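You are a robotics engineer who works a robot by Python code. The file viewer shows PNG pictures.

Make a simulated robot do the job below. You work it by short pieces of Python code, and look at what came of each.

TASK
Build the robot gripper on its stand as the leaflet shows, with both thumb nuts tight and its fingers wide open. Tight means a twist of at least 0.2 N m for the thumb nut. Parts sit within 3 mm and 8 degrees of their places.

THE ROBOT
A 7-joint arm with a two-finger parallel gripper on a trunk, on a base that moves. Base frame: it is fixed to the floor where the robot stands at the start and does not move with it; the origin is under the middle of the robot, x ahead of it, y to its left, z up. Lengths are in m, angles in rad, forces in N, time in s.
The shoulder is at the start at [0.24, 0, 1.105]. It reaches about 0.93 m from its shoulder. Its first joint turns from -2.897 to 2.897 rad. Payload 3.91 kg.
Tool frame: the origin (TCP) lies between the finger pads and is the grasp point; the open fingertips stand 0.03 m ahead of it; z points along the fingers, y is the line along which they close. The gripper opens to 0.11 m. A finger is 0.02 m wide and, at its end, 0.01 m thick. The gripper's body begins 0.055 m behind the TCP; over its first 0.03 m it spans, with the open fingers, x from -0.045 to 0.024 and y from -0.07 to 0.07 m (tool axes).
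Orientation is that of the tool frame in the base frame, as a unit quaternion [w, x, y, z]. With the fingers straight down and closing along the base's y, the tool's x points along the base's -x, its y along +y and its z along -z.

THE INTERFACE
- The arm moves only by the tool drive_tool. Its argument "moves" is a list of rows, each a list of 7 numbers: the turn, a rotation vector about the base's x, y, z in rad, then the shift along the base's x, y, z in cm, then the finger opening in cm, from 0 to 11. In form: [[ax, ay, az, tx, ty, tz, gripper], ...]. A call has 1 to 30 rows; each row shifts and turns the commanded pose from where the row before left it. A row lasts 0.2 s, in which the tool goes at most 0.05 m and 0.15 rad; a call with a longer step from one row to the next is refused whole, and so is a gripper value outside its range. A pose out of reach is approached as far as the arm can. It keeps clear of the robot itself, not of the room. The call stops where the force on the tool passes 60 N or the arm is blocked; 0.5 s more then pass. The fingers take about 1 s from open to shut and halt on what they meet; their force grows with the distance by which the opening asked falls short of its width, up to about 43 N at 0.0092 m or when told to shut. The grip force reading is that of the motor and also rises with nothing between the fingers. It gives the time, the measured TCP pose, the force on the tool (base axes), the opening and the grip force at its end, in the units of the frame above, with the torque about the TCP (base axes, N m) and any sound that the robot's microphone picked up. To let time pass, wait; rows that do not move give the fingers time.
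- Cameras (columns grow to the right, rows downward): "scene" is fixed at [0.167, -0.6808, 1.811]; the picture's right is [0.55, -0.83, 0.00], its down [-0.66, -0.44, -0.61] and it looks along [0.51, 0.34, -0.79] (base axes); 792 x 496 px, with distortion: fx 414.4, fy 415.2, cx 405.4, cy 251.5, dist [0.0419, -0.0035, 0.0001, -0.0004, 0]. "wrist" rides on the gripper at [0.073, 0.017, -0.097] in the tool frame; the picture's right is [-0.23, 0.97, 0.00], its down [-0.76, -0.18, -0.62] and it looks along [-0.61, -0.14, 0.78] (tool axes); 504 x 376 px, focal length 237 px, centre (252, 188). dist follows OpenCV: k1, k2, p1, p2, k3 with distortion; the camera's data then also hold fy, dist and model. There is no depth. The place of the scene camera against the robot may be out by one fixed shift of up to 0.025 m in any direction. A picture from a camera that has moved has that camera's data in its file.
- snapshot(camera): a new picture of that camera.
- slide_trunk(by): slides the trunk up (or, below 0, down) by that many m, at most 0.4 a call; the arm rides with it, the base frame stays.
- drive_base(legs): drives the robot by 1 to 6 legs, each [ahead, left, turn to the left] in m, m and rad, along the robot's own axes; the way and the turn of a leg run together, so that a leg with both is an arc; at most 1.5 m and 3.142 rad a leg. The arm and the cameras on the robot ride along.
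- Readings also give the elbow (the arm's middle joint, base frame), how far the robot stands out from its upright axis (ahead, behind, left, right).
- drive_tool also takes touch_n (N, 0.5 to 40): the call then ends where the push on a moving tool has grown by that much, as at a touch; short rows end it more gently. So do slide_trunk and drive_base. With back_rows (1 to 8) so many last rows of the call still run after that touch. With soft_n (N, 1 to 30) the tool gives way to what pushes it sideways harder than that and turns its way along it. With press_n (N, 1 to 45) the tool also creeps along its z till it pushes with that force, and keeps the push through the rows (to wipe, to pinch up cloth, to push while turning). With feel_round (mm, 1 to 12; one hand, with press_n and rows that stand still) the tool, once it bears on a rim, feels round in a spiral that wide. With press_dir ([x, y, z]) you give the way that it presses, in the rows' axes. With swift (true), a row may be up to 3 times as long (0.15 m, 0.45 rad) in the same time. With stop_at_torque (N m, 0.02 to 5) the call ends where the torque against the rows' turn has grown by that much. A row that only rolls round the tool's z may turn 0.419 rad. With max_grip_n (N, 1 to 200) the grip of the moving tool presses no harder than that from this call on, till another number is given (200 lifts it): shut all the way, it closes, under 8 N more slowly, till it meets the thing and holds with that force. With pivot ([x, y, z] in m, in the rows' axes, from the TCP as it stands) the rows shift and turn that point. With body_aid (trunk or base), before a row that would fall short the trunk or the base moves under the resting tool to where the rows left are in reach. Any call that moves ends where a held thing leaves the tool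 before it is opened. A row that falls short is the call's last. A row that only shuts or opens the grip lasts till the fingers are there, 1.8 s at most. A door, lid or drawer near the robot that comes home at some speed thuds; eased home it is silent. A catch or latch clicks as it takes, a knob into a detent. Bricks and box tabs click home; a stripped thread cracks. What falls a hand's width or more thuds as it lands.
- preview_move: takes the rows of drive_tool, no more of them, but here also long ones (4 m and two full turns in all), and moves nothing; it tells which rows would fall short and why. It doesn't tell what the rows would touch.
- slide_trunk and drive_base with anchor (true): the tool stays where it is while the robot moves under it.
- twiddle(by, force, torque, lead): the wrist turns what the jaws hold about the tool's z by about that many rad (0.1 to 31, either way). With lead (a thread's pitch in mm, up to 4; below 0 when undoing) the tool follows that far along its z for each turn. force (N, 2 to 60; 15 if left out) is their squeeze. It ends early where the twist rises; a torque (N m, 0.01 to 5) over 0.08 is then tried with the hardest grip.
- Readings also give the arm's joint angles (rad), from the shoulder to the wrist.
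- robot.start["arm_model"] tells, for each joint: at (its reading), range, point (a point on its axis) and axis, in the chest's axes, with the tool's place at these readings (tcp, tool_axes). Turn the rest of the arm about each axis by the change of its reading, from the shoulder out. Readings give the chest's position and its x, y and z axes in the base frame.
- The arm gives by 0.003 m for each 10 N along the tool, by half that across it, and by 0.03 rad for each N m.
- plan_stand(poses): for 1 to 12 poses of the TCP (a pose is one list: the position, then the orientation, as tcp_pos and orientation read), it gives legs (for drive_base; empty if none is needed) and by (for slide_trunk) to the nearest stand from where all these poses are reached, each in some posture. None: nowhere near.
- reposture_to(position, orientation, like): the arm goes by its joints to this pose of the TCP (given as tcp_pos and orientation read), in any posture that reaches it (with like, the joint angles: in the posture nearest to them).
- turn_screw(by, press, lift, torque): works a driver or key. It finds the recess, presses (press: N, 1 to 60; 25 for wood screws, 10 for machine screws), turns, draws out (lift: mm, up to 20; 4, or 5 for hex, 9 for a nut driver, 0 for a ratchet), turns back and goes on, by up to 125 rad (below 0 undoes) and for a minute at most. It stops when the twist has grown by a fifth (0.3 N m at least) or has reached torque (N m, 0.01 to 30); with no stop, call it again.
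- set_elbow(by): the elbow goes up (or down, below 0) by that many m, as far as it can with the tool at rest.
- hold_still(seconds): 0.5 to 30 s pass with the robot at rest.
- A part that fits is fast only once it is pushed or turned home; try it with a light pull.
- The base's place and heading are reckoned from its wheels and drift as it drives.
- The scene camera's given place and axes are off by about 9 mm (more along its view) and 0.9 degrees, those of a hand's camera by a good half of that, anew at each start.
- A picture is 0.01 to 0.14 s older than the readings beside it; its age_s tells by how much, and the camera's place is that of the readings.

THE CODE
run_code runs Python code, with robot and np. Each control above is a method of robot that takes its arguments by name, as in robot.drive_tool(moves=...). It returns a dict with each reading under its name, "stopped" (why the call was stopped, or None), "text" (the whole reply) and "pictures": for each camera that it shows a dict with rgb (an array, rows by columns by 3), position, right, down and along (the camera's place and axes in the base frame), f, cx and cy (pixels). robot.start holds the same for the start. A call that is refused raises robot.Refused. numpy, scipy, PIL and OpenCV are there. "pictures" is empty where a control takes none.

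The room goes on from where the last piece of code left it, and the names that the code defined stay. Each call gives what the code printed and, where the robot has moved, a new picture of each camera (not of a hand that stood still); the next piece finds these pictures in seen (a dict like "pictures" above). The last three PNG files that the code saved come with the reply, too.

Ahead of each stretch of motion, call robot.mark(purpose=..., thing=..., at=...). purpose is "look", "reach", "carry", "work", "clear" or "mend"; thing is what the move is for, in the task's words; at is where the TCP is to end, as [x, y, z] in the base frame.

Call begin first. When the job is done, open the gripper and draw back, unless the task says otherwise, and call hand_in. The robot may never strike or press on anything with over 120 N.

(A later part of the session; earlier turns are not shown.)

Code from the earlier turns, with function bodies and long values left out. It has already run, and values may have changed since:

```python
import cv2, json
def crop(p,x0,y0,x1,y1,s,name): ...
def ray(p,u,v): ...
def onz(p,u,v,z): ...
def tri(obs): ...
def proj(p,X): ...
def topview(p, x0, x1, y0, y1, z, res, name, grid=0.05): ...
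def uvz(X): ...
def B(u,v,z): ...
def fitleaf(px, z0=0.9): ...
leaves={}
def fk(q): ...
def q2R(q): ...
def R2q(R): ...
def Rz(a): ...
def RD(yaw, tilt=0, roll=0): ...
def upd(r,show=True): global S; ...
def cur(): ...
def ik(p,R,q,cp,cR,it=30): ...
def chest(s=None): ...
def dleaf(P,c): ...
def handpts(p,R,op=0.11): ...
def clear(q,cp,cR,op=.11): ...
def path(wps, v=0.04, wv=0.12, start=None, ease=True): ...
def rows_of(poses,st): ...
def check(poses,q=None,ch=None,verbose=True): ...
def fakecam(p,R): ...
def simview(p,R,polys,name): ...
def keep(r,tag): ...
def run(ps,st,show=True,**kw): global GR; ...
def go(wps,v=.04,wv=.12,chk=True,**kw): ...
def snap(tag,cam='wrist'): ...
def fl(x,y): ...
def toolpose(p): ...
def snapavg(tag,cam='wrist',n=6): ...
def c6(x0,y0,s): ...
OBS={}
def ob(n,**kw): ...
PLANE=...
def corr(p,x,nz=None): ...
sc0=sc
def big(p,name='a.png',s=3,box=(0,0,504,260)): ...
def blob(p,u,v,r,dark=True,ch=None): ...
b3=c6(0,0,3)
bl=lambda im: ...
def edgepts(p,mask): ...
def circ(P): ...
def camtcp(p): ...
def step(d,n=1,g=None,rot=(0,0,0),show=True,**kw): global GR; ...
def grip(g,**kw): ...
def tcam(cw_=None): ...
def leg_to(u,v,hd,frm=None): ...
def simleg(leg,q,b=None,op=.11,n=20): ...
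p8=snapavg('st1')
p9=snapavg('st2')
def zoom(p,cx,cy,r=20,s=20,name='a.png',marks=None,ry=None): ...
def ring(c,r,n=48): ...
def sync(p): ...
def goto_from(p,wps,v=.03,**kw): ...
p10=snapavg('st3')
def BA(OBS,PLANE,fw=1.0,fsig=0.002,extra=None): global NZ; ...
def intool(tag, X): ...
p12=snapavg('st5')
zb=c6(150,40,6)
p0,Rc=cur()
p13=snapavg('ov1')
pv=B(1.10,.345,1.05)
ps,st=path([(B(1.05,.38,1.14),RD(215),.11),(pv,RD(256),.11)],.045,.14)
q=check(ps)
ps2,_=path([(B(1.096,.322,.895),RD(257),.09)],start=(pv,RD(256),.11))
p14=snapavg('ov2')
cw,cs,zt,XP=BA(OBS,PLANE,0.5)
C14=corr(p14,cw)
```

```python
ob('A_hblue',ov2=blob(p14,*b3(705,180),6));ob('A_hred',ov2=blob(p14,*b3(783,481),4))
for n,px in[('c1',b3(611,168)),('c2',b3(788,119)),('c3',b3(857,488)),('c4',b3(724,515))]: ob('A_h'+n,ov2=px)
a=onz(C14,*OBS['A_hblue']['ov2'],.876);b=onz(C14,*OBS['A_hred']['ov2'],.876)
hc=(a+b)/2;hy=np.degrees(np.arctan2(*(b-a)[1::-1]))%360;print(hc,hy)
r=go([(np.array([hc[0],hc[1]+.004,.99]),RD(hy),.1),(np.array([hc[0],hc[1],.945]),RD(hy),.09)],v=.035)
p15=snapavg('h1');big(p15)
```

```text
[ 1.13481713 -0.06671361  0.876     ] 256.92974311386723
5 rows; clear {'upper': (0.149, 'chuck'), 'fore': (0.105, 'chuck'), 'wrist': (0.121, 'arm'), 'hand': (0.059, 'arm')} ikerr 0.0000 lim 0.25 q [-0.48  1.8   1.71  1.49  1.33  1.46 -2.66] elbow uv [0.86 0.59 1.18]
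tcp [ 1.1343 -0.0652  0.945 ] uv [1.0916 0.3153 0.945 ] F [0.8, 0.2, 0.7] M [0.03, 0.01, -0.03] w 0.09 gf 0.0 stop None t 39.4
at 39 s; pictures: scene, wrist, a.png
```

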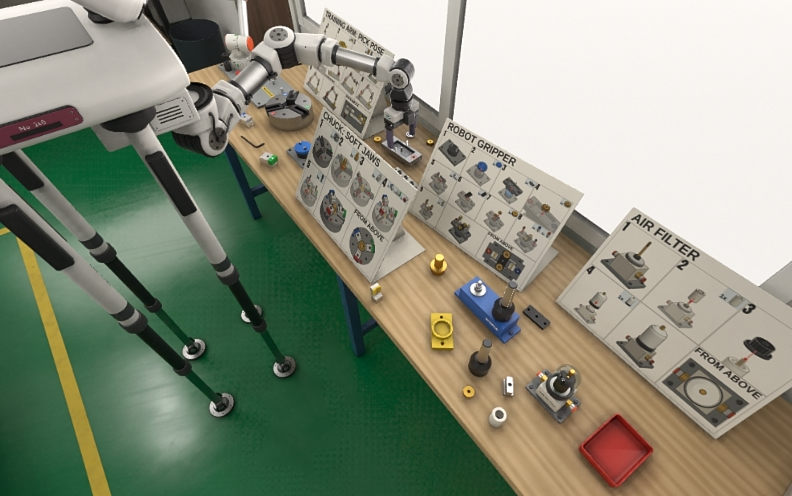

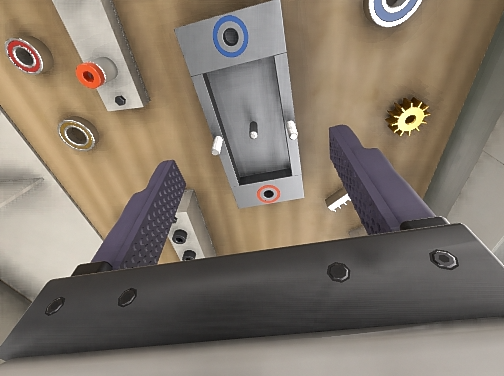

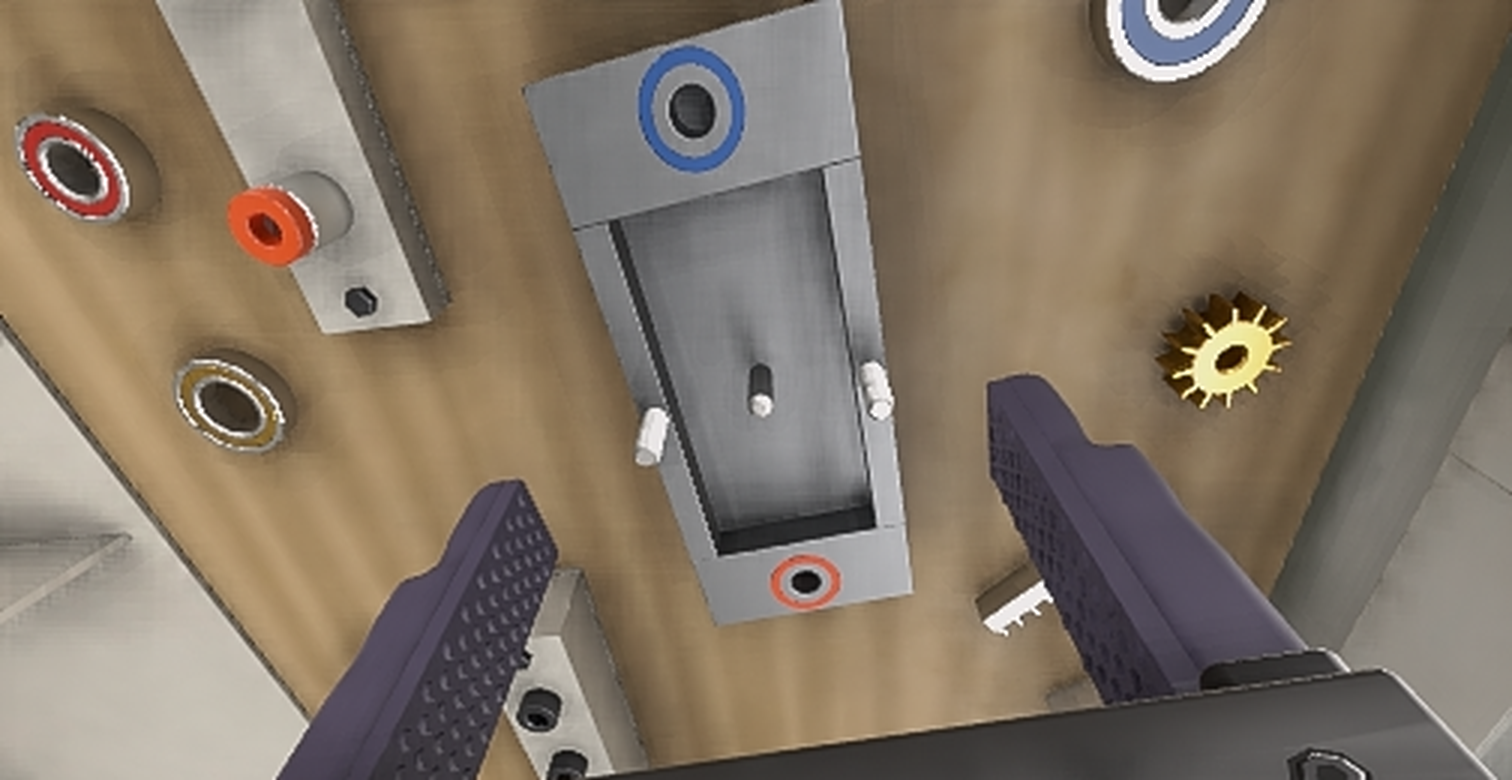

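```python
ob('A_hblue',h1=blob(p15,*b3(692,110),11));ob('A_hred',h1=blob(p15,*b3(805,582),6))
for n,px in[('c1',b3(524,88)),('c3',b3(913,593)),('c4',b3(717,625))]: ob('A_h'+n,h1=px)
ob('A_hs1',h1=blob(p15,*b3(360,302),7));ob('A_b2',h1=blob(p15,*b3(230,405),11));ob('A_b1',h1=blob(p15,*b3(75,168),10));ob('A_fred',h1=b3(264,227))
ob('A_gear',h1=blob(p15,*b3(1231,357),7),ov2=blob(p14,*b3(1055,323),4))
ob('A_axle',h1=b3(762,407),ov2=b3(751,355));ob('A_sN',h1=b3(646,456),ov2=b3(680,387));ob('A_sF',h1=b3(881,409),ov2=b3(821,352))
ob('A_pk1',h1=b3(608,223),ov2=b3(657,244));ob('A_pk2',h1=b3(822,168),ov2=b3(782,210));ob('A_pk3',h1=b3(875,528),ov2=b3(828,441));ob('A_pk4',h1=b3(719,556),ov2=b3(724,462))
cw,cs,zt,XP=BA(OBS,PLANE,0.5);T=tcam()
for n in ['hblue','hred','hc1','hc3','hc4','gear','axle','sN','sF','pk1','pk2','pk3','pk4','fred']: print(n,uvz(XP['A_'+n]).round(4))
print(NZ['h1'].round(4),NZ['ov2'].round(4))
zoom(p15,254,140,60,10,'a.png',ry=55);zoom(p15,408,118,28,20,'b.png')
```

```text
cw [-0.0004  0.0007  0.0032  0.0039  0.0032 -0.0045 -0.0001] +- [0.0007 0.0007 0.001  0.0019 0.0022 0.0019 0.0018] zt 0.8500 cost 71.5 183
hblue [1.0867 0.3745 0.8809]
hred [1.0997 0.2577 0.8821]
hc1 [1.0554 0.3815 0.8778]
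hc3 [1.1307 0.2484 0.88  ]
hc4 [1.0712 0.2417 0.8798]
gear [1.2136 0.3038 0.8622]
axle [1.0937 0.3176 0.8908]
sN [1.0664 0.3115 0.8972]
sF [1.1189 0.3201 0.9027]
pk1 [1.0663 0.3574 0.8816]
pk2 [1.1105 0.3618 0.8785]
pk3 [1.12   0.272  0.8785]
pk4 [1.0759 0.2691 0.8811]
fred [1.0005 0.3658 0.8889]
[-0.      0.0013  0.0001  0.001   0.0005 -0.0004] [-0.     -0.0003 -0.     -0.0005 -0.0005  0.    ]
zoom a.png c6(194,85,10)
zoom b.png c6(380,90,20)
at 39 s; pictures: a.png, b.png
```

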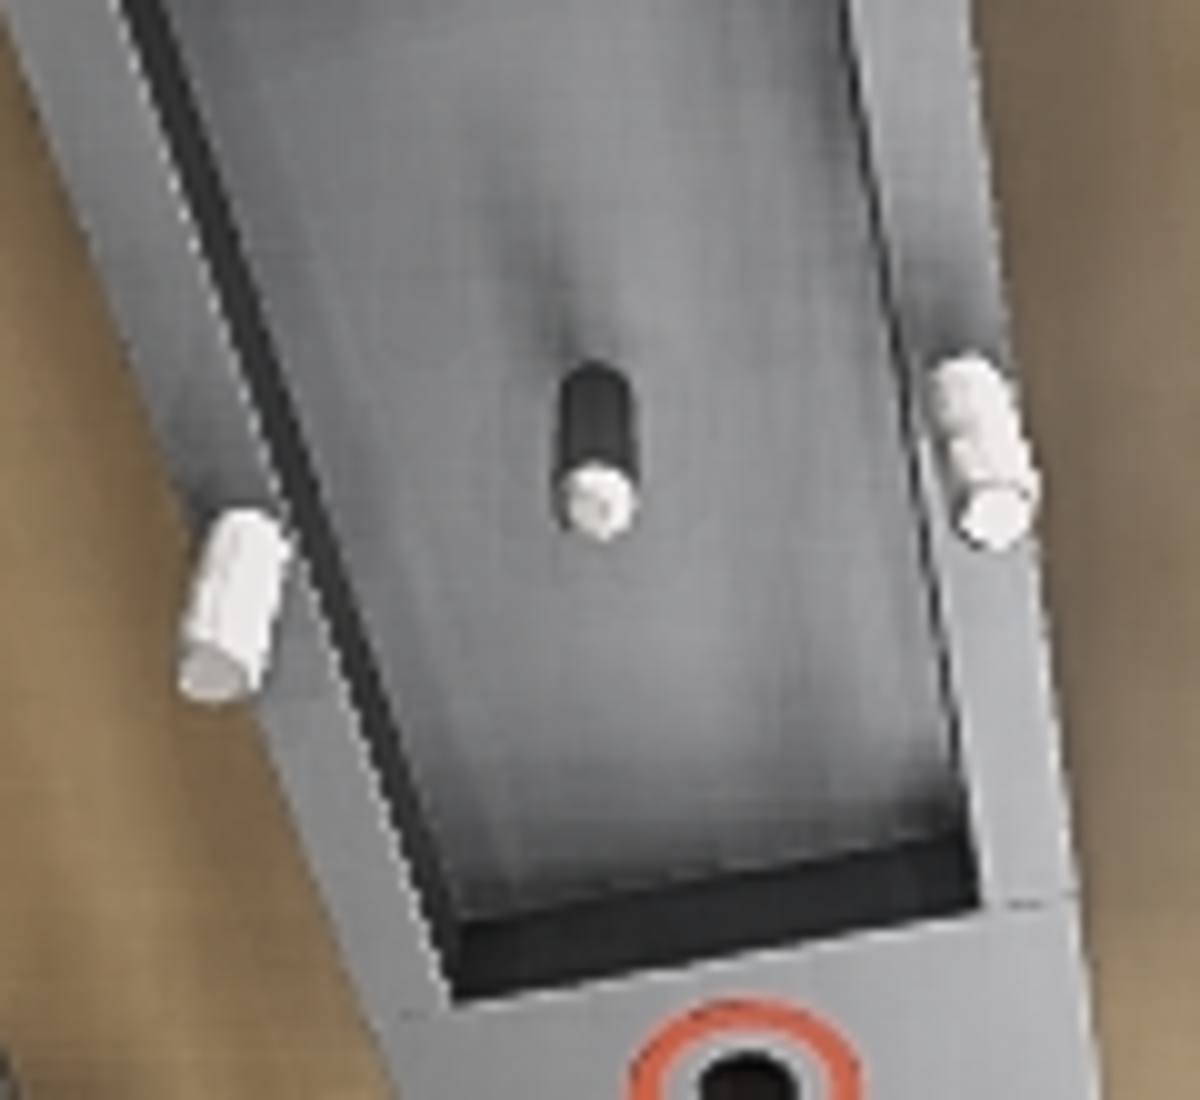

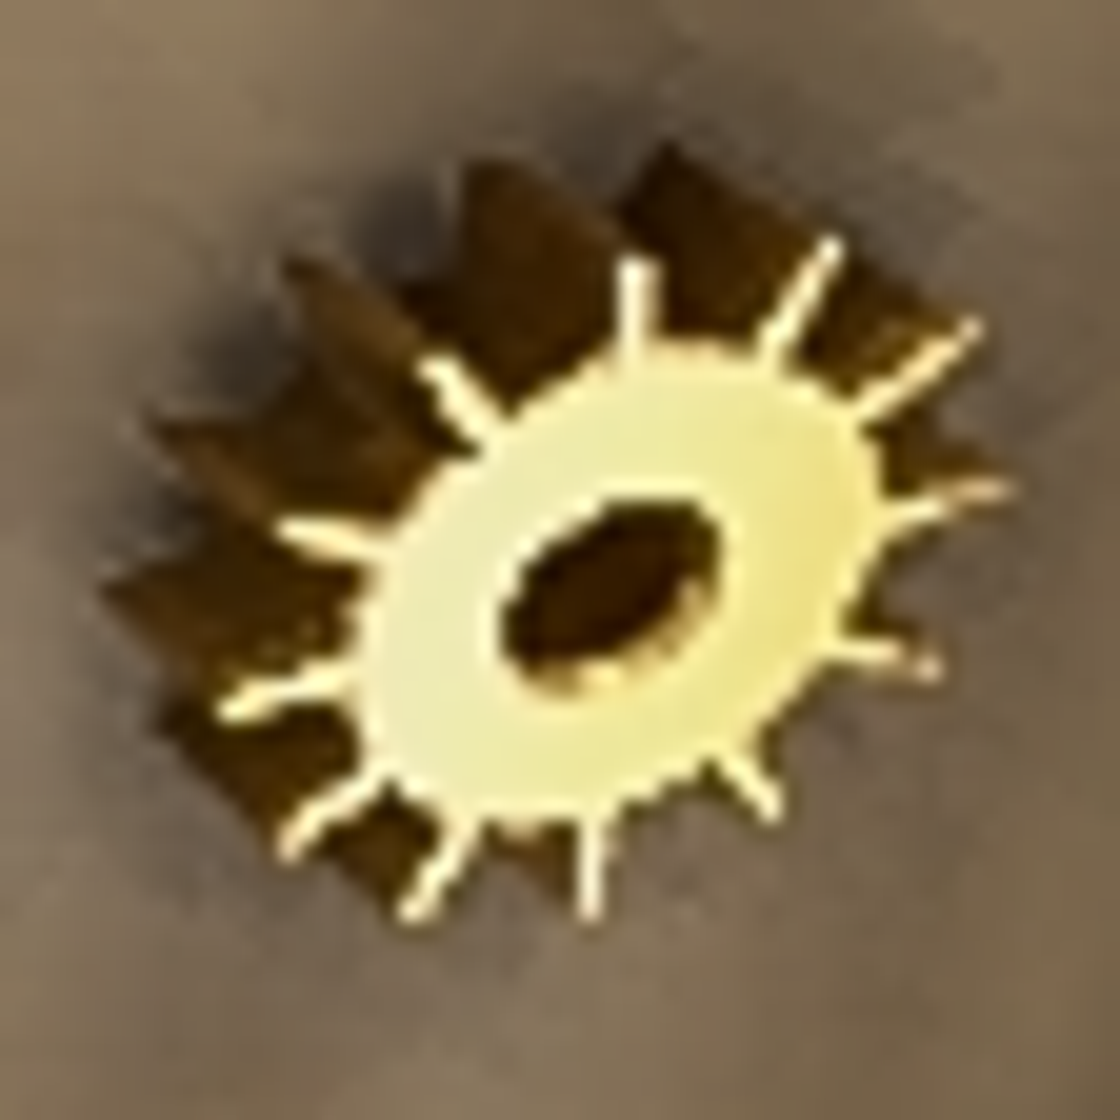

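```python
C15=corr(p15,cw)
def tool_on(p,px,zw,nz=None):
    # pixel of a point at world height zw -> (world, tool frame)
    X=onz(corr(p,cw,nz),*px,zw);t,R=camtcp(p);return X,R.T@(X-t)
a=onz(C15,*OBS['A_hblue']['h1'],.8805);b=onz(C15,*OBS['A_hred']['h1'],.8805)
hc=(a+b)/2;hy=np.degrees(np.arctan2(*(b-a)[1::-1]))%360;print(uvz(hc),hy,np.linalg.norm(a-b))
robot.mark(purpose='reach',thing='gripper housing',at=[float(hc[0]),float(hc[1]),.893])
r=goto_from(p15,[(np.array([hc[0],hc[1],.893]),RD(hy),.085)],v=.025)
p16=snapavg('h2');C16=corr(p16,cw)
pr=proj(C16,[a,b]);m=blob(p16,*pr[0],14);print(pr,m)
big(p16)
```

```text
[1.09382476 0.3140925  0.8805    ] 256.9068657210027 0.11880732149115754
4 rows; clear {'upper': (0.143, 'chuck'), 'fore': (0.098, 'chuck'), 'wrist': (0.114, 'arm'), 'hand': (0.058, 'arm')} ikerr 0.0001 lim 0.33 q [-0.48  1.72  1.75  1.49  1.4   1.4  -2.67] elbow uv [0.87 0.59 1.15]
tcp [ 1.1375 -0.0658  0.893 ] uv [1.0948 0.3158 0.893 ] F [0.1, 0.4, -0.4] M [-0.01, 0.02, 0.03] w 0.0892 gf 0.0 stop None t 41.0
[[217.99596972  61.19845616]
 [270.03533884 245.24504815]] (214.71735655590058, 55.69383132486295)
at 41 s; pictures: scene, wrist, a.png
```

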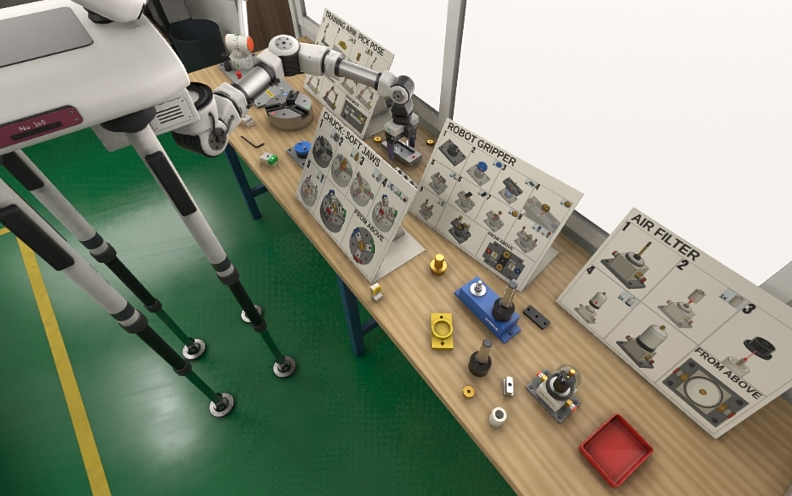

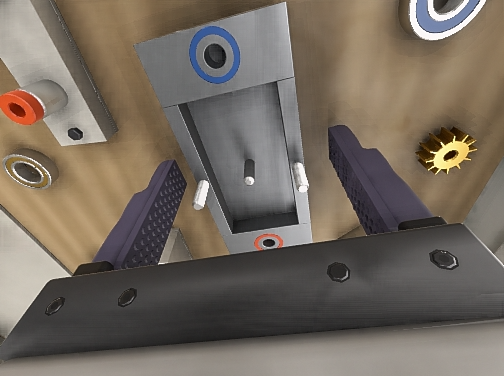

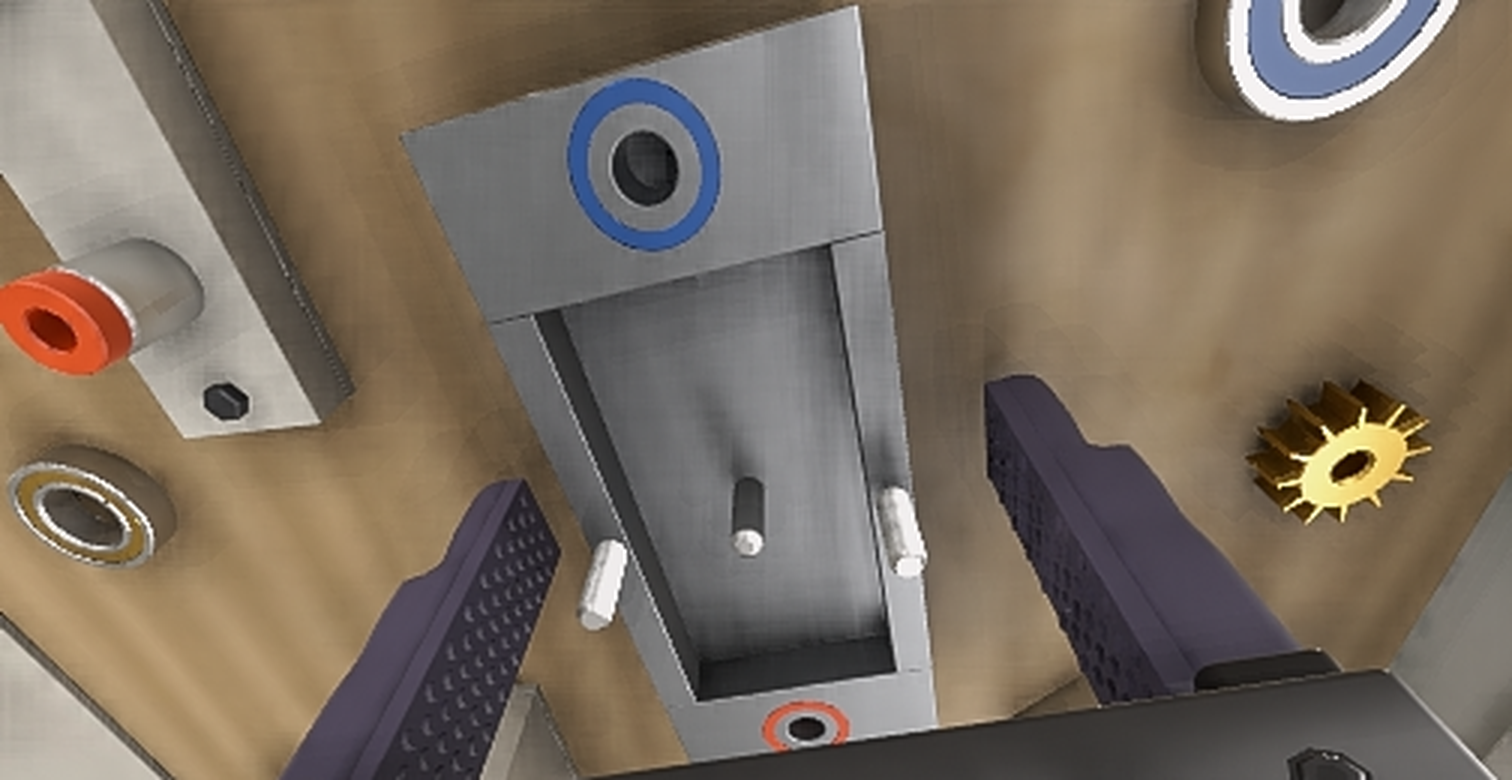

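```python
def ringc(p,u,v,r,colour):
    im=p['rgb'].astype(float);g=(im[...,2]-im[...,0]) if colour=='b' else (im[...,0]-im[...,2])
    G=cv2.resize(g,None,fx=4,fy=4,interpolation=cv2.INTER_CUBIC);yy,xx=np.mgrid[:G.shape[0],:G.shape[1]]
    roi=np.hypot((xx+.5)/4-.5-u,(yy+.5)/4-.5-v)<r
    lo,hi=np.percentile(G[roi],[20,92]);E=(edgepts(p,(G>(lo+hi)/2)&roi)+.5)/4-.5
    return E
def circ_on(C,E,z):
    P=np.array([onz(C,*e,z) for e in E[::3]]);c,rr=circ(P);return np.r_[c,z],rr,np.std(np.linalg.norm(P[:,:2]-c,axis=1))
Eb=ringc(p16,214.5,55,34,'b');cb,rb,sb_=circ_on(C16,Eb,.8805);print(cb,rb,sb_,proj(C16,cb))
ob('A_hblue',h2=tuple(proj(C16,cb)[0]));ob('A_hred',h2=blob(p16,*b3(806,728),7))
ob('A_hc1',h2=b3(401,135));ob('A_hc2',h2=b3(858,5));ob('A_hs1',h2=blob(p16,*b3(226,401),10));ob('A_fred',h2=b3(52,329));ob('A_gear',h2=b3(1353,464))
ob('A_axle',h2=b3(748,547));ob('A_sN',h2=b3(593,620));ob('A_sF',h2=b3(908,567))
for n,px in[('pk1',b3(532,315)),('pk2',b3(831,243)),('pk3',b3(896,671)),('pk4',b3(696,703))]: ob('A_'+n,h2=px)
cw,cs,zt,XP=BA(OBS,PLANE,0.5);T=tcam()
for n in ['hblue','hred','hc1','hc2','hc3','hc4','gear','axle','sN','sF','pk1','pk2','pk3','pk4','fred']: print(n,uvz(XP['A_'+n]).round(4),intool('h2',XP['A_'+n]).round(4))
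print(NZ['h1'].round(4),NZ['h2'].round(4))
```

```text
[ 1.14912648 -0.00707381  0.8805    ] 0.009907274872416445 5.981865153472502e-05 [[214.38582102  56.24437485]]
cw [-0.0006  0.0009  0.0033  0.0045  0.004  -0.0045  0.0001] +- [0.0007 0.0006 0.001  0.0018 0.0021 0.0017 0.0017] zt 0.8499 cost 79.1 211
hblue [1.0869 0.3748 0.8828] [ 0.06   -0.0005  0.0105]
hred [1.0997 0.2578 0.8815] [-0.0577 -0.0007  0.0115]
hc1 [1.0562 0.382  0.8808] [ 0.0705 -0.0301  0.0127]
hc2 [1.115  0.3884 0.8807] [0.0704 0.029  0.0126]
hc3 [1.1308 0.2484 0.8794] [-0.0705  0.0291  0.0136]
hc4 [1.0712 0.2417 0.8792] [-0.0705 -0.0308  0.0139]
gear [1.2142 0.3038 0.8608] [-0.0248  0.1182  0.0319]
axle [1.0934 0.3168 0.8883] [ 0.0016 -0.0004  0.0049]
sN [1.0671 0.3132 0.8999] [ 0.001  -0.027  -0.0066]
sF [1.1189 0.3195 0.9007] [ 0.0015  0.0251 -0.0075]
pk1 [1.0662 0.3578 0.8816] [ 0.0453 -0.0229  0.0118]
pk2 [1.1106 0.3621 0.8786] [0.0447 0.0217 0.0147]
pk3 [1.1201 0.2728 0.879 ] [-0.0451  0.0213  0.014 ]
pk4 [1.0759 0.2698 0.8814] [-0.0431 -0.0231  0.0118]
fred [1.0001 0.3656 0.8878] [ 0.0604 -0.0878  0.0058]
[-0.0001  0.0016 -0.0002  0.0011  0.0003  0.0005] [ 0.0002 -0.0004  0.0006 -0.0004  0.0004 -0.0015]
at 41 s; pictures: none, as the robot has not moved
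```

```python
r=grip(.04)
p17=snapavg('hheld');big(p17)
p0,Rc=cur()
STw=(XP['A_thin']+XP['A_thick'])/2;STh=np.degrees(np.arctan2(*(XP['A_thin']-XP['A_thick'])[1::-1]));print(STw,STh)
def housepts(p,R): return p+np.array([(x,y,z) for x in(-.072,.072) for y in(-.03,.03) for z in(.012,.044)])@R.T
wps=[(p0+[0,0,.04],Rc,.04),(B(1.05,.35,1.02),RD(245),.04),(B(.96,.46,1.05),RD(180),.04),(B(.86,.53,1.03),RD(105),.04),(B(.8234,.525,.975),RD(STh),.04)]
ps,st=path(wps,.04,.14);q=check(ps)
print(min(dleaf(housepts(p,R),c).min() for p,R,g in ps for c in leaves.values()))
```

```text
tcp [ 1.1374 -0.0658  0.8929] uv [1.0947 0.3157 0.8929] F [-0.4, -0.3, -0.6] M [-0.05, -0.07, -0.01] w 0.0595 gf 43.2 stop None t 41.8
[0.94828939 0.21350444 0.89922497] 70.88371863126885
27 rows; clear {'upper': (0.145, 'chuck'), 'fore': (0.101, 'chuck'), 'wrist': (0.103, 'chuck'), 'hand': (0.056, 'arm')} ikerr 0.0000 lim 0.10 q [-1.4   1.41  1.24  2.47  1.41  1.9   0.49] elbow uv [0.63 0.81 1.06]
0.05137563366989963
at 42 s; pictures: scene, wrist, a.png
```

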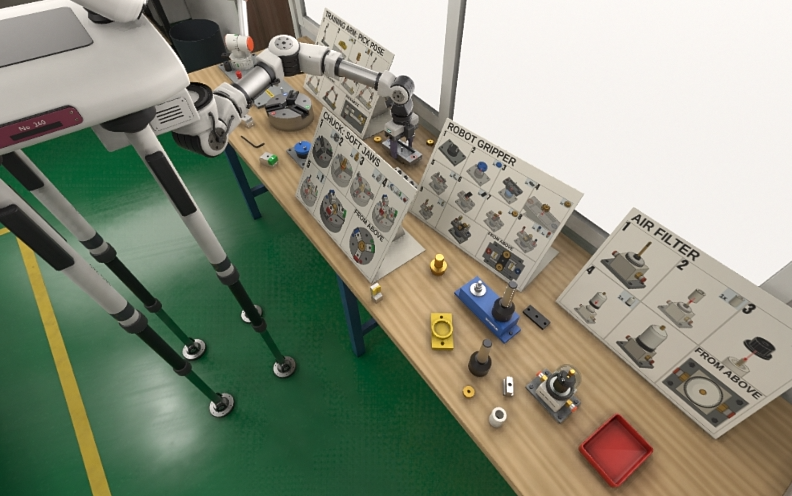

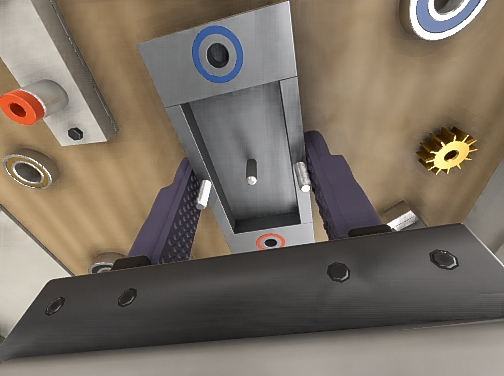

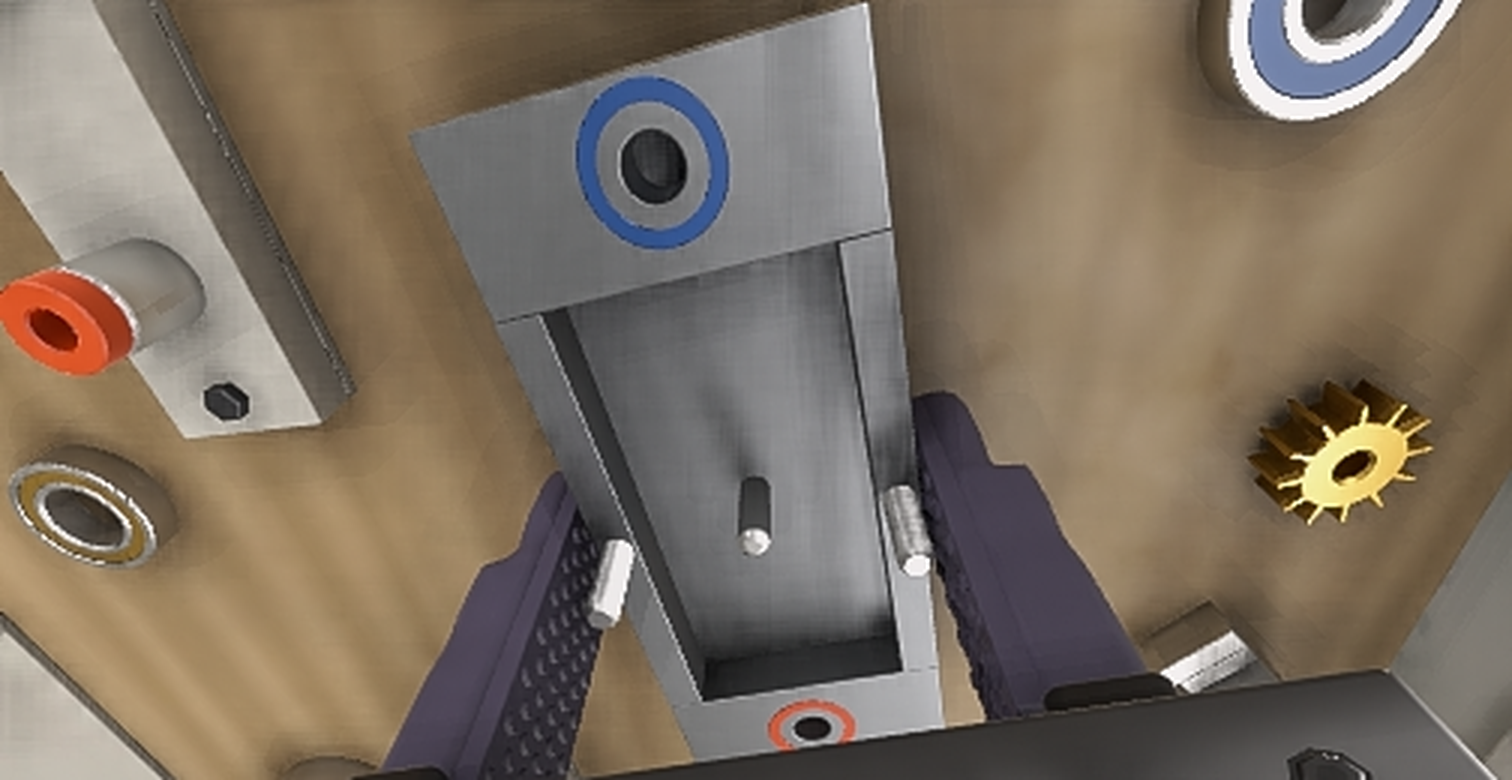

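```python
pe=np.array([STw[0],STw[1],.956])-RD(STh)@np.array([.001,0,0])
wps=[(p0+[0,0,.04],Rc,.04),(B(1.05,.35,1.02),RD(245),.04),(B(.96,.46,1.04),RD(175),.04),(B(.85,.52,1.01),RD(90),.04),(pe+[0,0,.015],RD(STh),.04),(pe,RD(STh),.04)]
ps,st=path(wps,.04,.14);q=check(ps)
print(min(dleaf(housepts(p,R),c).min() for p,R,g in ps for c in leaves.values()))
robot.mark(purpose='carry',thing='gripper housing',at=[float(pe[0]),float(pe[1]),.933])
r=run(ps,st);print(r['joint angles'],uvz(r['elbow']))
p18=snapavg('h3');big(p18)
```

```text
27 rows; clear {'upper': (0.145, 'chuck'), 'fore': (0.101, 'chuck'), 'wrist': (0.099, 'chuck'), 'hand': (0.048, 'chuck')} ikerr 0.0000 lim 0.08 q [-1.4   1.41  1.31  2.49  1.46  1.86  0.48] elbow uv [0.63 0.81 1.06]
0.04878960813948932
tcp [0.9486 0.2151 0.9561] uv [0.8233 0.518  0.9561] F [0.4, -0.1, -3.5] M [-0.01, 0.03, -0.01] w 0.0595 gf 43.3 stop None t 47.7
[-1.436, 1.58, 1.368, 2.485, 1.403, 1.689, 0.508] [0.62107092 0.81072652 1.1113    ]
at 48 s; pictures: scene, wrist, a.png
```

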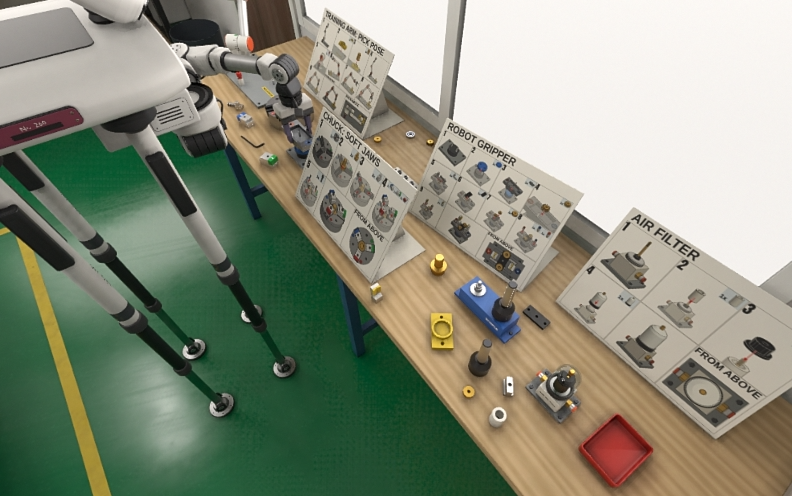

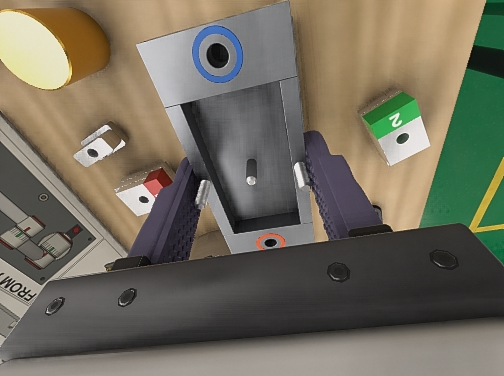

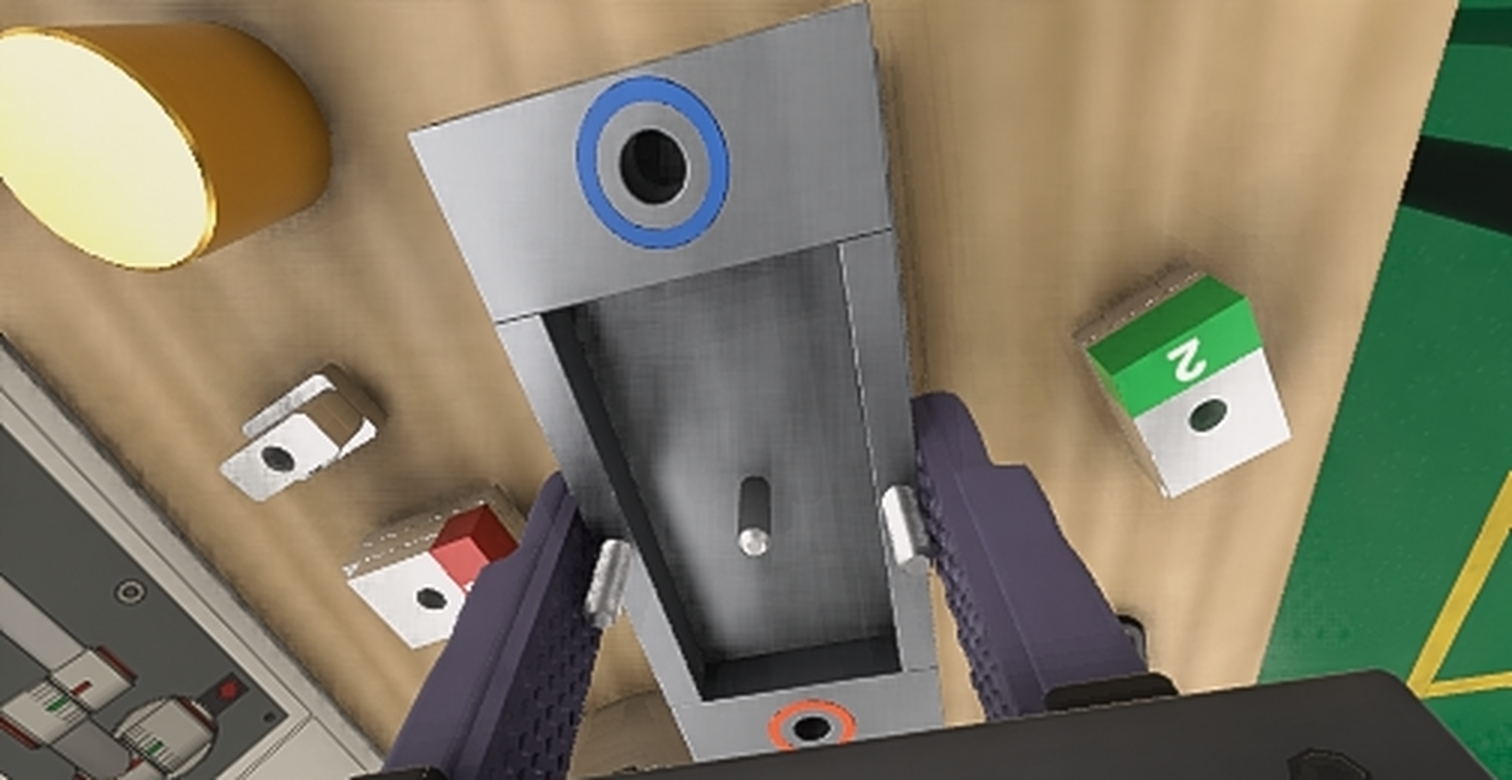

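```python
def goldc(p,tag,seed):
    im=cv2.resize(p['rgb'],None,fx=4,fy=4,interpolation=cv2.INTER_CUBIC).astype(int)
    m=((im[...,0]>215)&(im[...,1]>200)&(im[...,0]-im[...,2]>20)).astype(np.uint8)
    m=cv2.morphologyEx(m,cv2.MORPH_OPEN,np.ones((9,9)));n,lab=cv2.connectedComponents(m);m=lab==lab[int(seed[1]*4),int(seed[0]*4)]
    E=(edgepts(p,m)+.5)/4-.5;E=E[(E[:,0]>2)&(E[:,0]<501)&(E[:,1]>2)]
    C=corr(p,cw);c,rr,s=circ_on(C,E,.90);print(tag,uvz(c).round(4),round(rr,4),round(s,5));return tuple(proj(C,c)[0])
ob('A_gold',st1=goldc(p8,'st1',b3(1257,210)),st2=goldc(p9,'st2',b3(1367,218)),st3=goldc(p10,'st3',b3(1430,420)),h3=goldc(p18,'h3',b3(100,150)),ov1=b3(832,282))
ob('A_green',h3=blob(p18,*b3(1208,413),8));ob('A_tn2',h3=blob(p18,*b3(278,459),7),ov1=blob(p13,*b3(680,246),4));ob('A_redj',h3=blob(p18,*b3(432,598),6),ov1=blob(p13,*b3(594,310),4))
C18=corr(p18,cw);C9=corr(p9,cw);C10=corr(p10,cw)
for C,L in[(C18,[(1133,418),(1262,347),(1168,498),(1292,436),(1247,296)]),(C9,[(246,375),(240,477),(97,315),(100,427),(318,404),(303,500)]),(C10,[(379,522),(361,609),(245,473),(237,567),(443,544),(417,626)])]:
    print([tuple(uvz(onz(C,*b3(*x),.8795))[:2].round(4)) for x in L])
```

```text
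st1 [0.9328 0.4397 0.9   ] 0.0191 0.00037
st2 [0.9301 0.4406 0.9   ] 0.019 0.00023
st3 [0.9321 0.4399 0.9   ] 0.0194 0.0004
h3 [0.9322 0.4411 0.9   ] 0.019 0.00033
[(np.float64(0.7286), np.float64(0.5515)), (np.float64(0.6995), np.float64(0.5383)), (np.float64(0.7164), np.float64(0.58)), (np.float64(0.6865), np.float64(0.5664)), (np.float64(0.7055), np.float64(0.5243))]
[(np.float64(0.727), np.float64(0.5511)), (np.float64(0.6987), np.float64(0.5376)), (np.float64(0.7141), np.float64(0.5788)), (np.float64(0.6849), np.float64(0.5663)), (np.float64(0.7337), np.float64(0.5366)), (np.float64(0.7052), np.float64(0.5237))]
[(np.float64(0.7269), np.float64(0.5515)), (np.float64(0.6967), np.float64(0.537)), (np.float64(0.7138), np.float64(0.5801)), (np.float64(0.6837), np.float64(0.5663)), (np.float64(0.734), np.float64(0.537)), (np.float64(0.7036), np.float64(0.5233))]
at 48 s; pictures: none, as the robot has not moved
```

```python
ob('A_g1',h3=b3(1133,418),st2=b3(246,375),st3=b3(379,522));ob('A_g2',h3=b3(1262,347),st2=b3(240,477),st3=b3(361,609));ob('A_g4',h3=b3(1292,436),st2=b3(100,427),st3=b3(237,567));ob('A_g5',h3=b3(1247,296),st2=b3(303,500),st3=b3(417,626))
cw,cs,zt,XP=BA(OBS,PLANE,0.5);T=tcam()
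print(NZ['h3'].round(4))
for n in['thick','thin','gold','green','g1']: print(n,uvz(XP['A_'+n]).round(4),intool('h3',XP['A_'+n]).round(4))
Eb=ringc(p18,217.5,54,34,'b');cb,rb,_=circ_on(T,Eb,.0125);cr=onz(T,*blob(p18,*b3(812,727),7),.0125)
print(cb.round(4),rb,cr.round(4),((cb+cr)/2).round(4))
cn=[onz(T,*b3(*x),.0125).round(4) for x in[(408,133),(866,2),(540,314),(839,242),(902,671),(703,702)]];print(cn)
print('axle',onz(T,*b3(754,545),.0045).round(4))
```

```text
cw [-0.0004  0.0009  0.0032  0.0043  0.0032 -0.0046  0.0001] +- [0.0005 0.0005 0.0009 0.0016 0.0019 0.0017 0.0017] zt 0.8500 cost 84.3 234
[-0.0001 -0.     -0.      0.0003  0.0002 -0.0002]
thick [0.8237 0.5004 0.8993] [ 0.0186 -0.0002  0.058 ]
thin [0.8235 0.5325 0.8992] [-0.0135 -0.0001  0.0582]
gold [0.9319 0.4409 0.9002] [ 0.0784 -0.1082  0.0566]
green [0.7093 0.5549 0.8798] [-0.0362  0.114   0.078 ]
g1 [0.7283 0.5516 0.8796] [-0.0328  0.095   0.0781]
[0.0598 0.0004 0.0125] 0.009939806665788071 [-0.0593  0.0002  0.0125] [0.0002 0.0003 0.0125]
[array([ 0.0707, -0.0291,  0.0125]), array([0.0706, 0.03  , 0.0125]), array([ 0.0453, -0.0221,  0.0125]), array([0.0453, 0.0228, 0.0125]), array([-0.0437,  0.0227,  0.0125]), array([-0.044 , -0.0219,  0.0125])]
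axle [0.0022 0.0007 0.0045]
at 48 s; pictures: none, as the robot has not moved
```

```python
_,Rn=camtcp(p18);d=Rn@np.array([.0018,-.0005,0])
robot.mark(purpose='carry',thing='gripper housing',at=[.948,.2135,.933])
rows=[[0,0,0,d[0]*50,d[1]*50,-.5,4.0]]*2+[[0,0,0,0,0,-.12,4.0]]*18
r=upd(robot.drive_tool(moves=rows,touch_n=7));print(r['text'])
p19=snapavg('h4');big(p19);print(camtcp(p19)[0])
```

```text
tcp [0.9486 0.2142 0.9326] uv [0.8236 0.5171 0.9326] F [2.1, -1.6, -2.6] M [-0.14, -0.1, 0.04] w 0.0595 gf 43.0 stop stopped in row 16: the force on the tool changed by as much as was asked; the commanded pose now lies on the row's line, as far along as the tool got t 51.4
clock: 51.4
tcp_pos: [0.9486, 0.2142, 0.9326]
orientation: [0.001, -0.579, 0.815, -0.001]
wrist_force: [2.1, -1.6, -2.6]
moment: [-0.14, -0.1, 0.04]
grip_width: 0.0595
grip_force: 43.0
joint angles: [-1.44, 1.555, 1.442, 2.499, 1.478, 1.66, 0.504]
elbow: [0.8537, 0.5611, 1.1049]
joints allow a turn about the tool's z of: [2.443, -3.491]
trunk travel left (down, up): [-0.619, 0.064]
robot x, y, heading: [0.4314, 0.3366, -0.343]
stands out: [0.584, 0.34, 0.418, 0.34]
chest position: [0.5653, 0.2895, 1.104]
chest axes: [[0.9426, -0.334, -0.0003], [0.334, 0.9426, 0.0], [0.0003, -0.0002, 1.0]]
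stopped in row 16: the force on the tool changed by as much as was asked; the commanded pose now lies on the row's line, as far along as the tool got
[0.94802015 0.21491836 0.93361686]
at 51 s; pictures: scene, wrist, a.png
```

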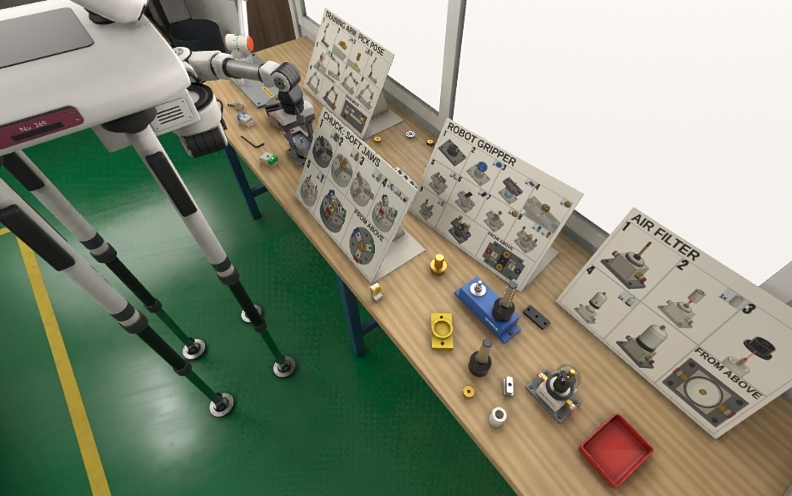

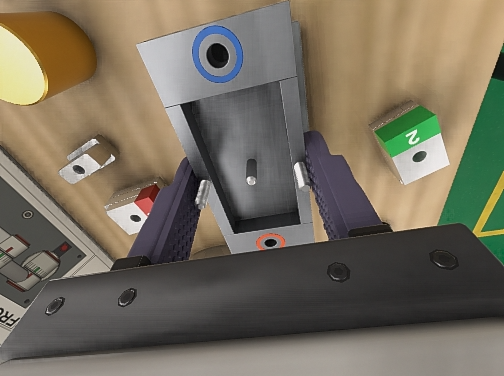

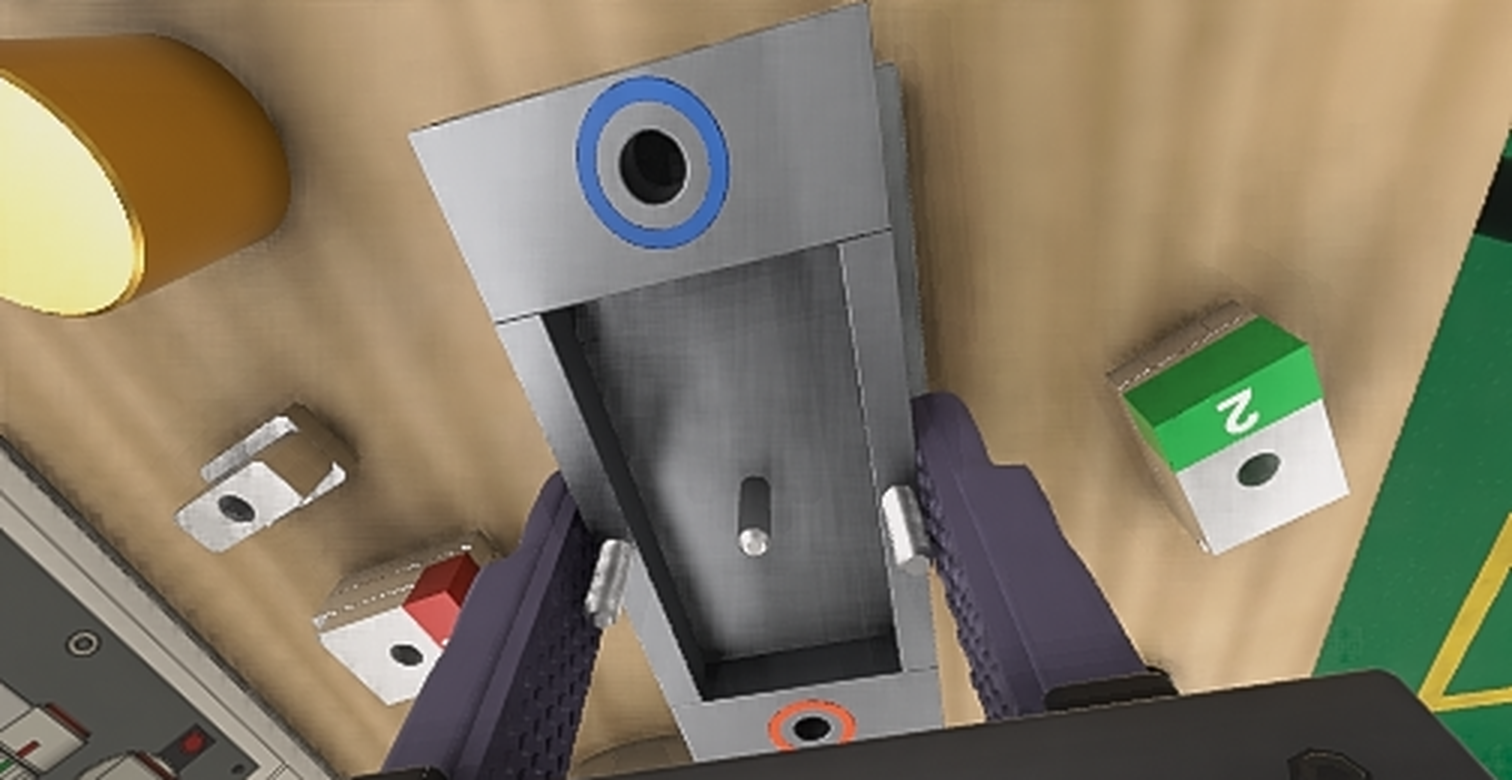

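```python
robot.mark(purpose='work',thing='gripper housing',at=[.948,.2145,.933])
r=upd(robot.drive_tool(moves=[[0,0,0,.02,-.02,0,4.0]]+[[0,0,0,0,0,0,4.0]]*3,press_n=10));print(r['text'])
C14=corr(p14,cw,NZ['ov2']);C15=corr(p15,cw,NZ['h1']);C16=corr(p16,cw,NZ['h2']);scC=corr(sc0,cs)
for px in[(1295,0),(1230,255),(1190,415),(1115,700)]: print('floor/wall',uvz(onz(C14,*b3(*px),0)).round(3), 'z.85',uvz(onz(C14,*b3(*px),.85)).round(3))
for px in[(1512,235),(1340,640)]: print('h1',uvz(onz(C15,*b3(*px),0)).round(3),uvz(onz(C15,*b3(*px),.85)).round(3))
zg=c6(380,90,20)
tips=[(635,262),(835,243),(980,322),(1012,488),(938,668),(775,818),(592,918),(408,918),(285,855),(222,712),(280,528),(425,362)]
g0=XP['A_gear'];an=[]
for t in tips:
    X=uvz(onz(C15,*zg(*t),g0[2]))-uvz(g0);an.append(np.arctan2(X[1],X[0]))
    print(round(np.hypot(*X[:2]),4),round(np.degrees(an[-1])%30,1),end='; ')
print('phase',np.degrees(np.angle(np.mean(np.exp(12j*np.array(an))))/12))
zr=c6(265,90,9)
for n,px,z in[('A',(352,742),.861),('B',(672,473),.861),('Ab',(342,700),.85),('Bb',(645,440),.85)]+[('t',x,.861) for x in[(402,767),(434,742),(465,717),(497,694),(529,668),(562,643)]]+[('blk',(607,580),.861)]:
    print(n,uvz(onz(C14,*zr(*px),z)).round(4))
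```

```text
tcp [0.9486 0.2142 0.9325] uv [0.8236 0.5171 0.9325] F [4.5, -0.1, 6.0] M [-0.15, -0.07, 0.02] w 0.0595 gf 43.0 stop None t 52.4
clock: 52.4
tcp_pos: [0.9486, 0.2142, 0.9325]
orientation: [0.001, -0.579, 0.815, -0.001]
wrist_force: [4.5, -0.1, 6.0]
mean force: [4.5, -0.46, 5.56]
moment: [-0.15, -0.07, 0.02]
grip_width: 0.0595
grip_force: 43.0
joint angles: [-1.44, 1.555, 1.443, 2.499, 1.48, 1.66, 0.503]
elbow: [0.8537, 0.5611, 1.1049]
joints allow a turn about the tool's z of: [2.443, -3.491]
trunk travel left (down, up): [-0.619, 0.064]
robot x, y, heading: [0.4314, 0.3366, -0.343]
stands out: [0.583, 0.34, 0.418, 0.34]
chest position: [0.5651, 0.2897, 1.1042]
chest axes: [[0.9426, -0.3339, 0.0], [0.3339, 0.9426, -0.0001], [0.0, 0.0001, 1.0]]
floor/wall [1.779 0.338 0.   ] z.85 [1.282 0.396 0.85 ]
floor/wall [1.782 0.032 0.   ] z.85 [1.282 0.318 0.85 ]
floor/wall [ 1.785 -0.236  0.   ] z.85 [1.283 0.249 0.85 ]
floor/wall [ 1.788 -0.988  0.   ] z.85 [1.284 0.056 0.85 ]
h1 [2.085 0.028 0.   ] [1.28  0.324 0.85 ]
h1 [ 2.154 -0.749  0.   ] [1.293 0.182 0.85 ]
0.0131 12.2; 0.0135 11.1; 0.014 10.4; 0.0143 9.3; 0.0146 10.3; 0.0143 11.2; 0.0149 13.4; 0.0142 13.9; 0.014 16.9; 0.0141 15.2; 0.0138 14.1; 0.0137 14.0; phase 12.6370647403418
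A [1.1578 0.2167 0.861 ]
B [1.204  0.2586 0.861 ]
Ab [1.158  0.2175 0.85  ]
Bb [1.2032 0.2585 0.85  ]
t [1.1658 0.2108 0.861 ]
t [1.1708 0.215  0.861 ]
t [1.1756 0.2192 0.861 ]
t [1.1804 0.223  0.861 ]
t [1.1851 0.2272 0.861 ]
t [1.1899 0.2312 0.861 ]
blk [1.196  0.2416 0.861 ]
at 52 s; pictures: scene, wrist
```

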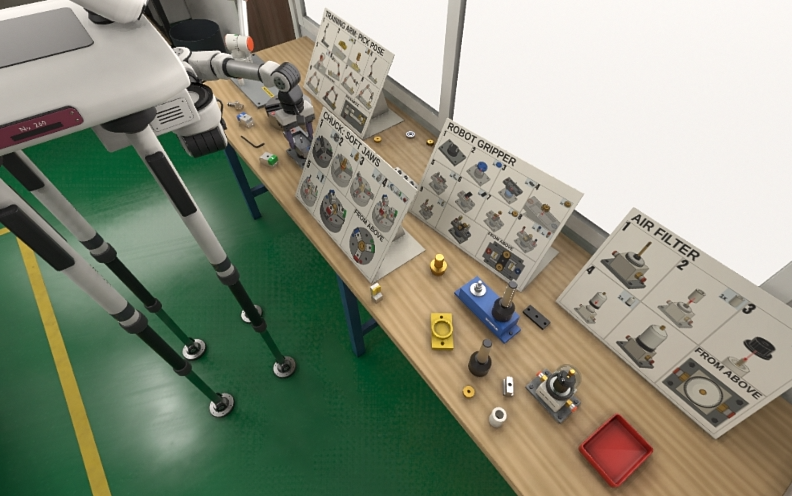

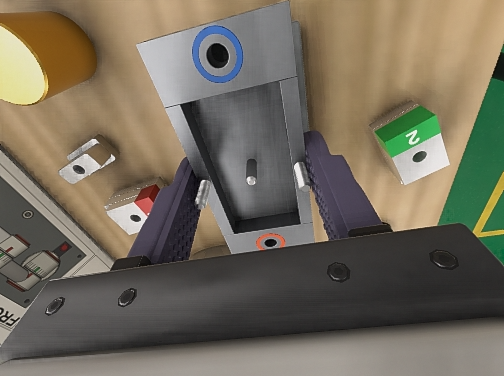

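```python
zb3=b3
ob('A_green',h4=blob(p19,*b3(1259,469),9));ob('A_tn2',h4=blob(p19,*b3(235,508),8));ob('A_redj',h4=blob(p19,*b3(406,654),7));ob('A_g1',h4=b3(1177,473));ob('A_g2',h4=b3(1322,399));ob('A_g4',h4=b3(1350,493));ob('A_g5',h4=b3(1307,343))
robot.mark(purpose='clear',thing='gripper housing',at=[.9486,.2142,1.0])
r=upd(robot.drive_tool(moves=[[0,0,0,0,0,.2,7.5],[0,0,0,0,0,0,8.0]]));GR=.08
p0,Rc=cur();g0=XP['A_gear'];yg=-19.4-2.4
pv=np.array([g0[0],g0[1],.95])
wps=[(p0+[0,0,.045],Rc,.08),(B(.88,.505,1.02),RD(55),.07),(B(1.05,.39,1.03),RD(15),.05),(B(1.19,.315,.985),RD(yg+4),.042),(pv,RD(yg),.042)]
ps,st=path(wps,.045,.14);q=check(ps)
ps2,_=path([(np.array([g0[0],g0[1],.881]),RD(yg),.042)],start=(pv,RD(yg),.042));check(ps2,q)
print(robot.preview_move(moves=rows_of(ps+ps2,st))['text'])
```

```text
tcp [0.9484 0.2129 0.932 ] uv [0.8238 0.5158 0.932 ] F [-0.2, -0.2, 0.4] M [-0.04, 0.04, 0.01] w 0.0797 gf 0.0 stop None t 53.1
15 rows; clear {'upper': (0.047, 'chuck'), 'fore': (0.062, 'chuck'), 'wrist': (0.091, 'chuck'), 'hand': (0.041, 'chuck')} ikerr 0.0001 lim 0.08 q [-0.14  1.62  1.48  0.74  1.61  1.66  2.59] elbow uv [0.9  0.48 1.12]
3 rows; clear {'upper': (0.048, 'chuck'), 'fore': (0.063, 'chuck'), 'wrist': (0.125, 'arm'), 'hand': (0.104, 'arm')} ikerr 0.0000 lim 0.37 q [-0.15  1.52  1.52  0.75  1.64  1.57  2.58] elbow uv [0.9  0.48 1.09]
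every row is in reach
at 53 s; pictures: scene, wrist
```

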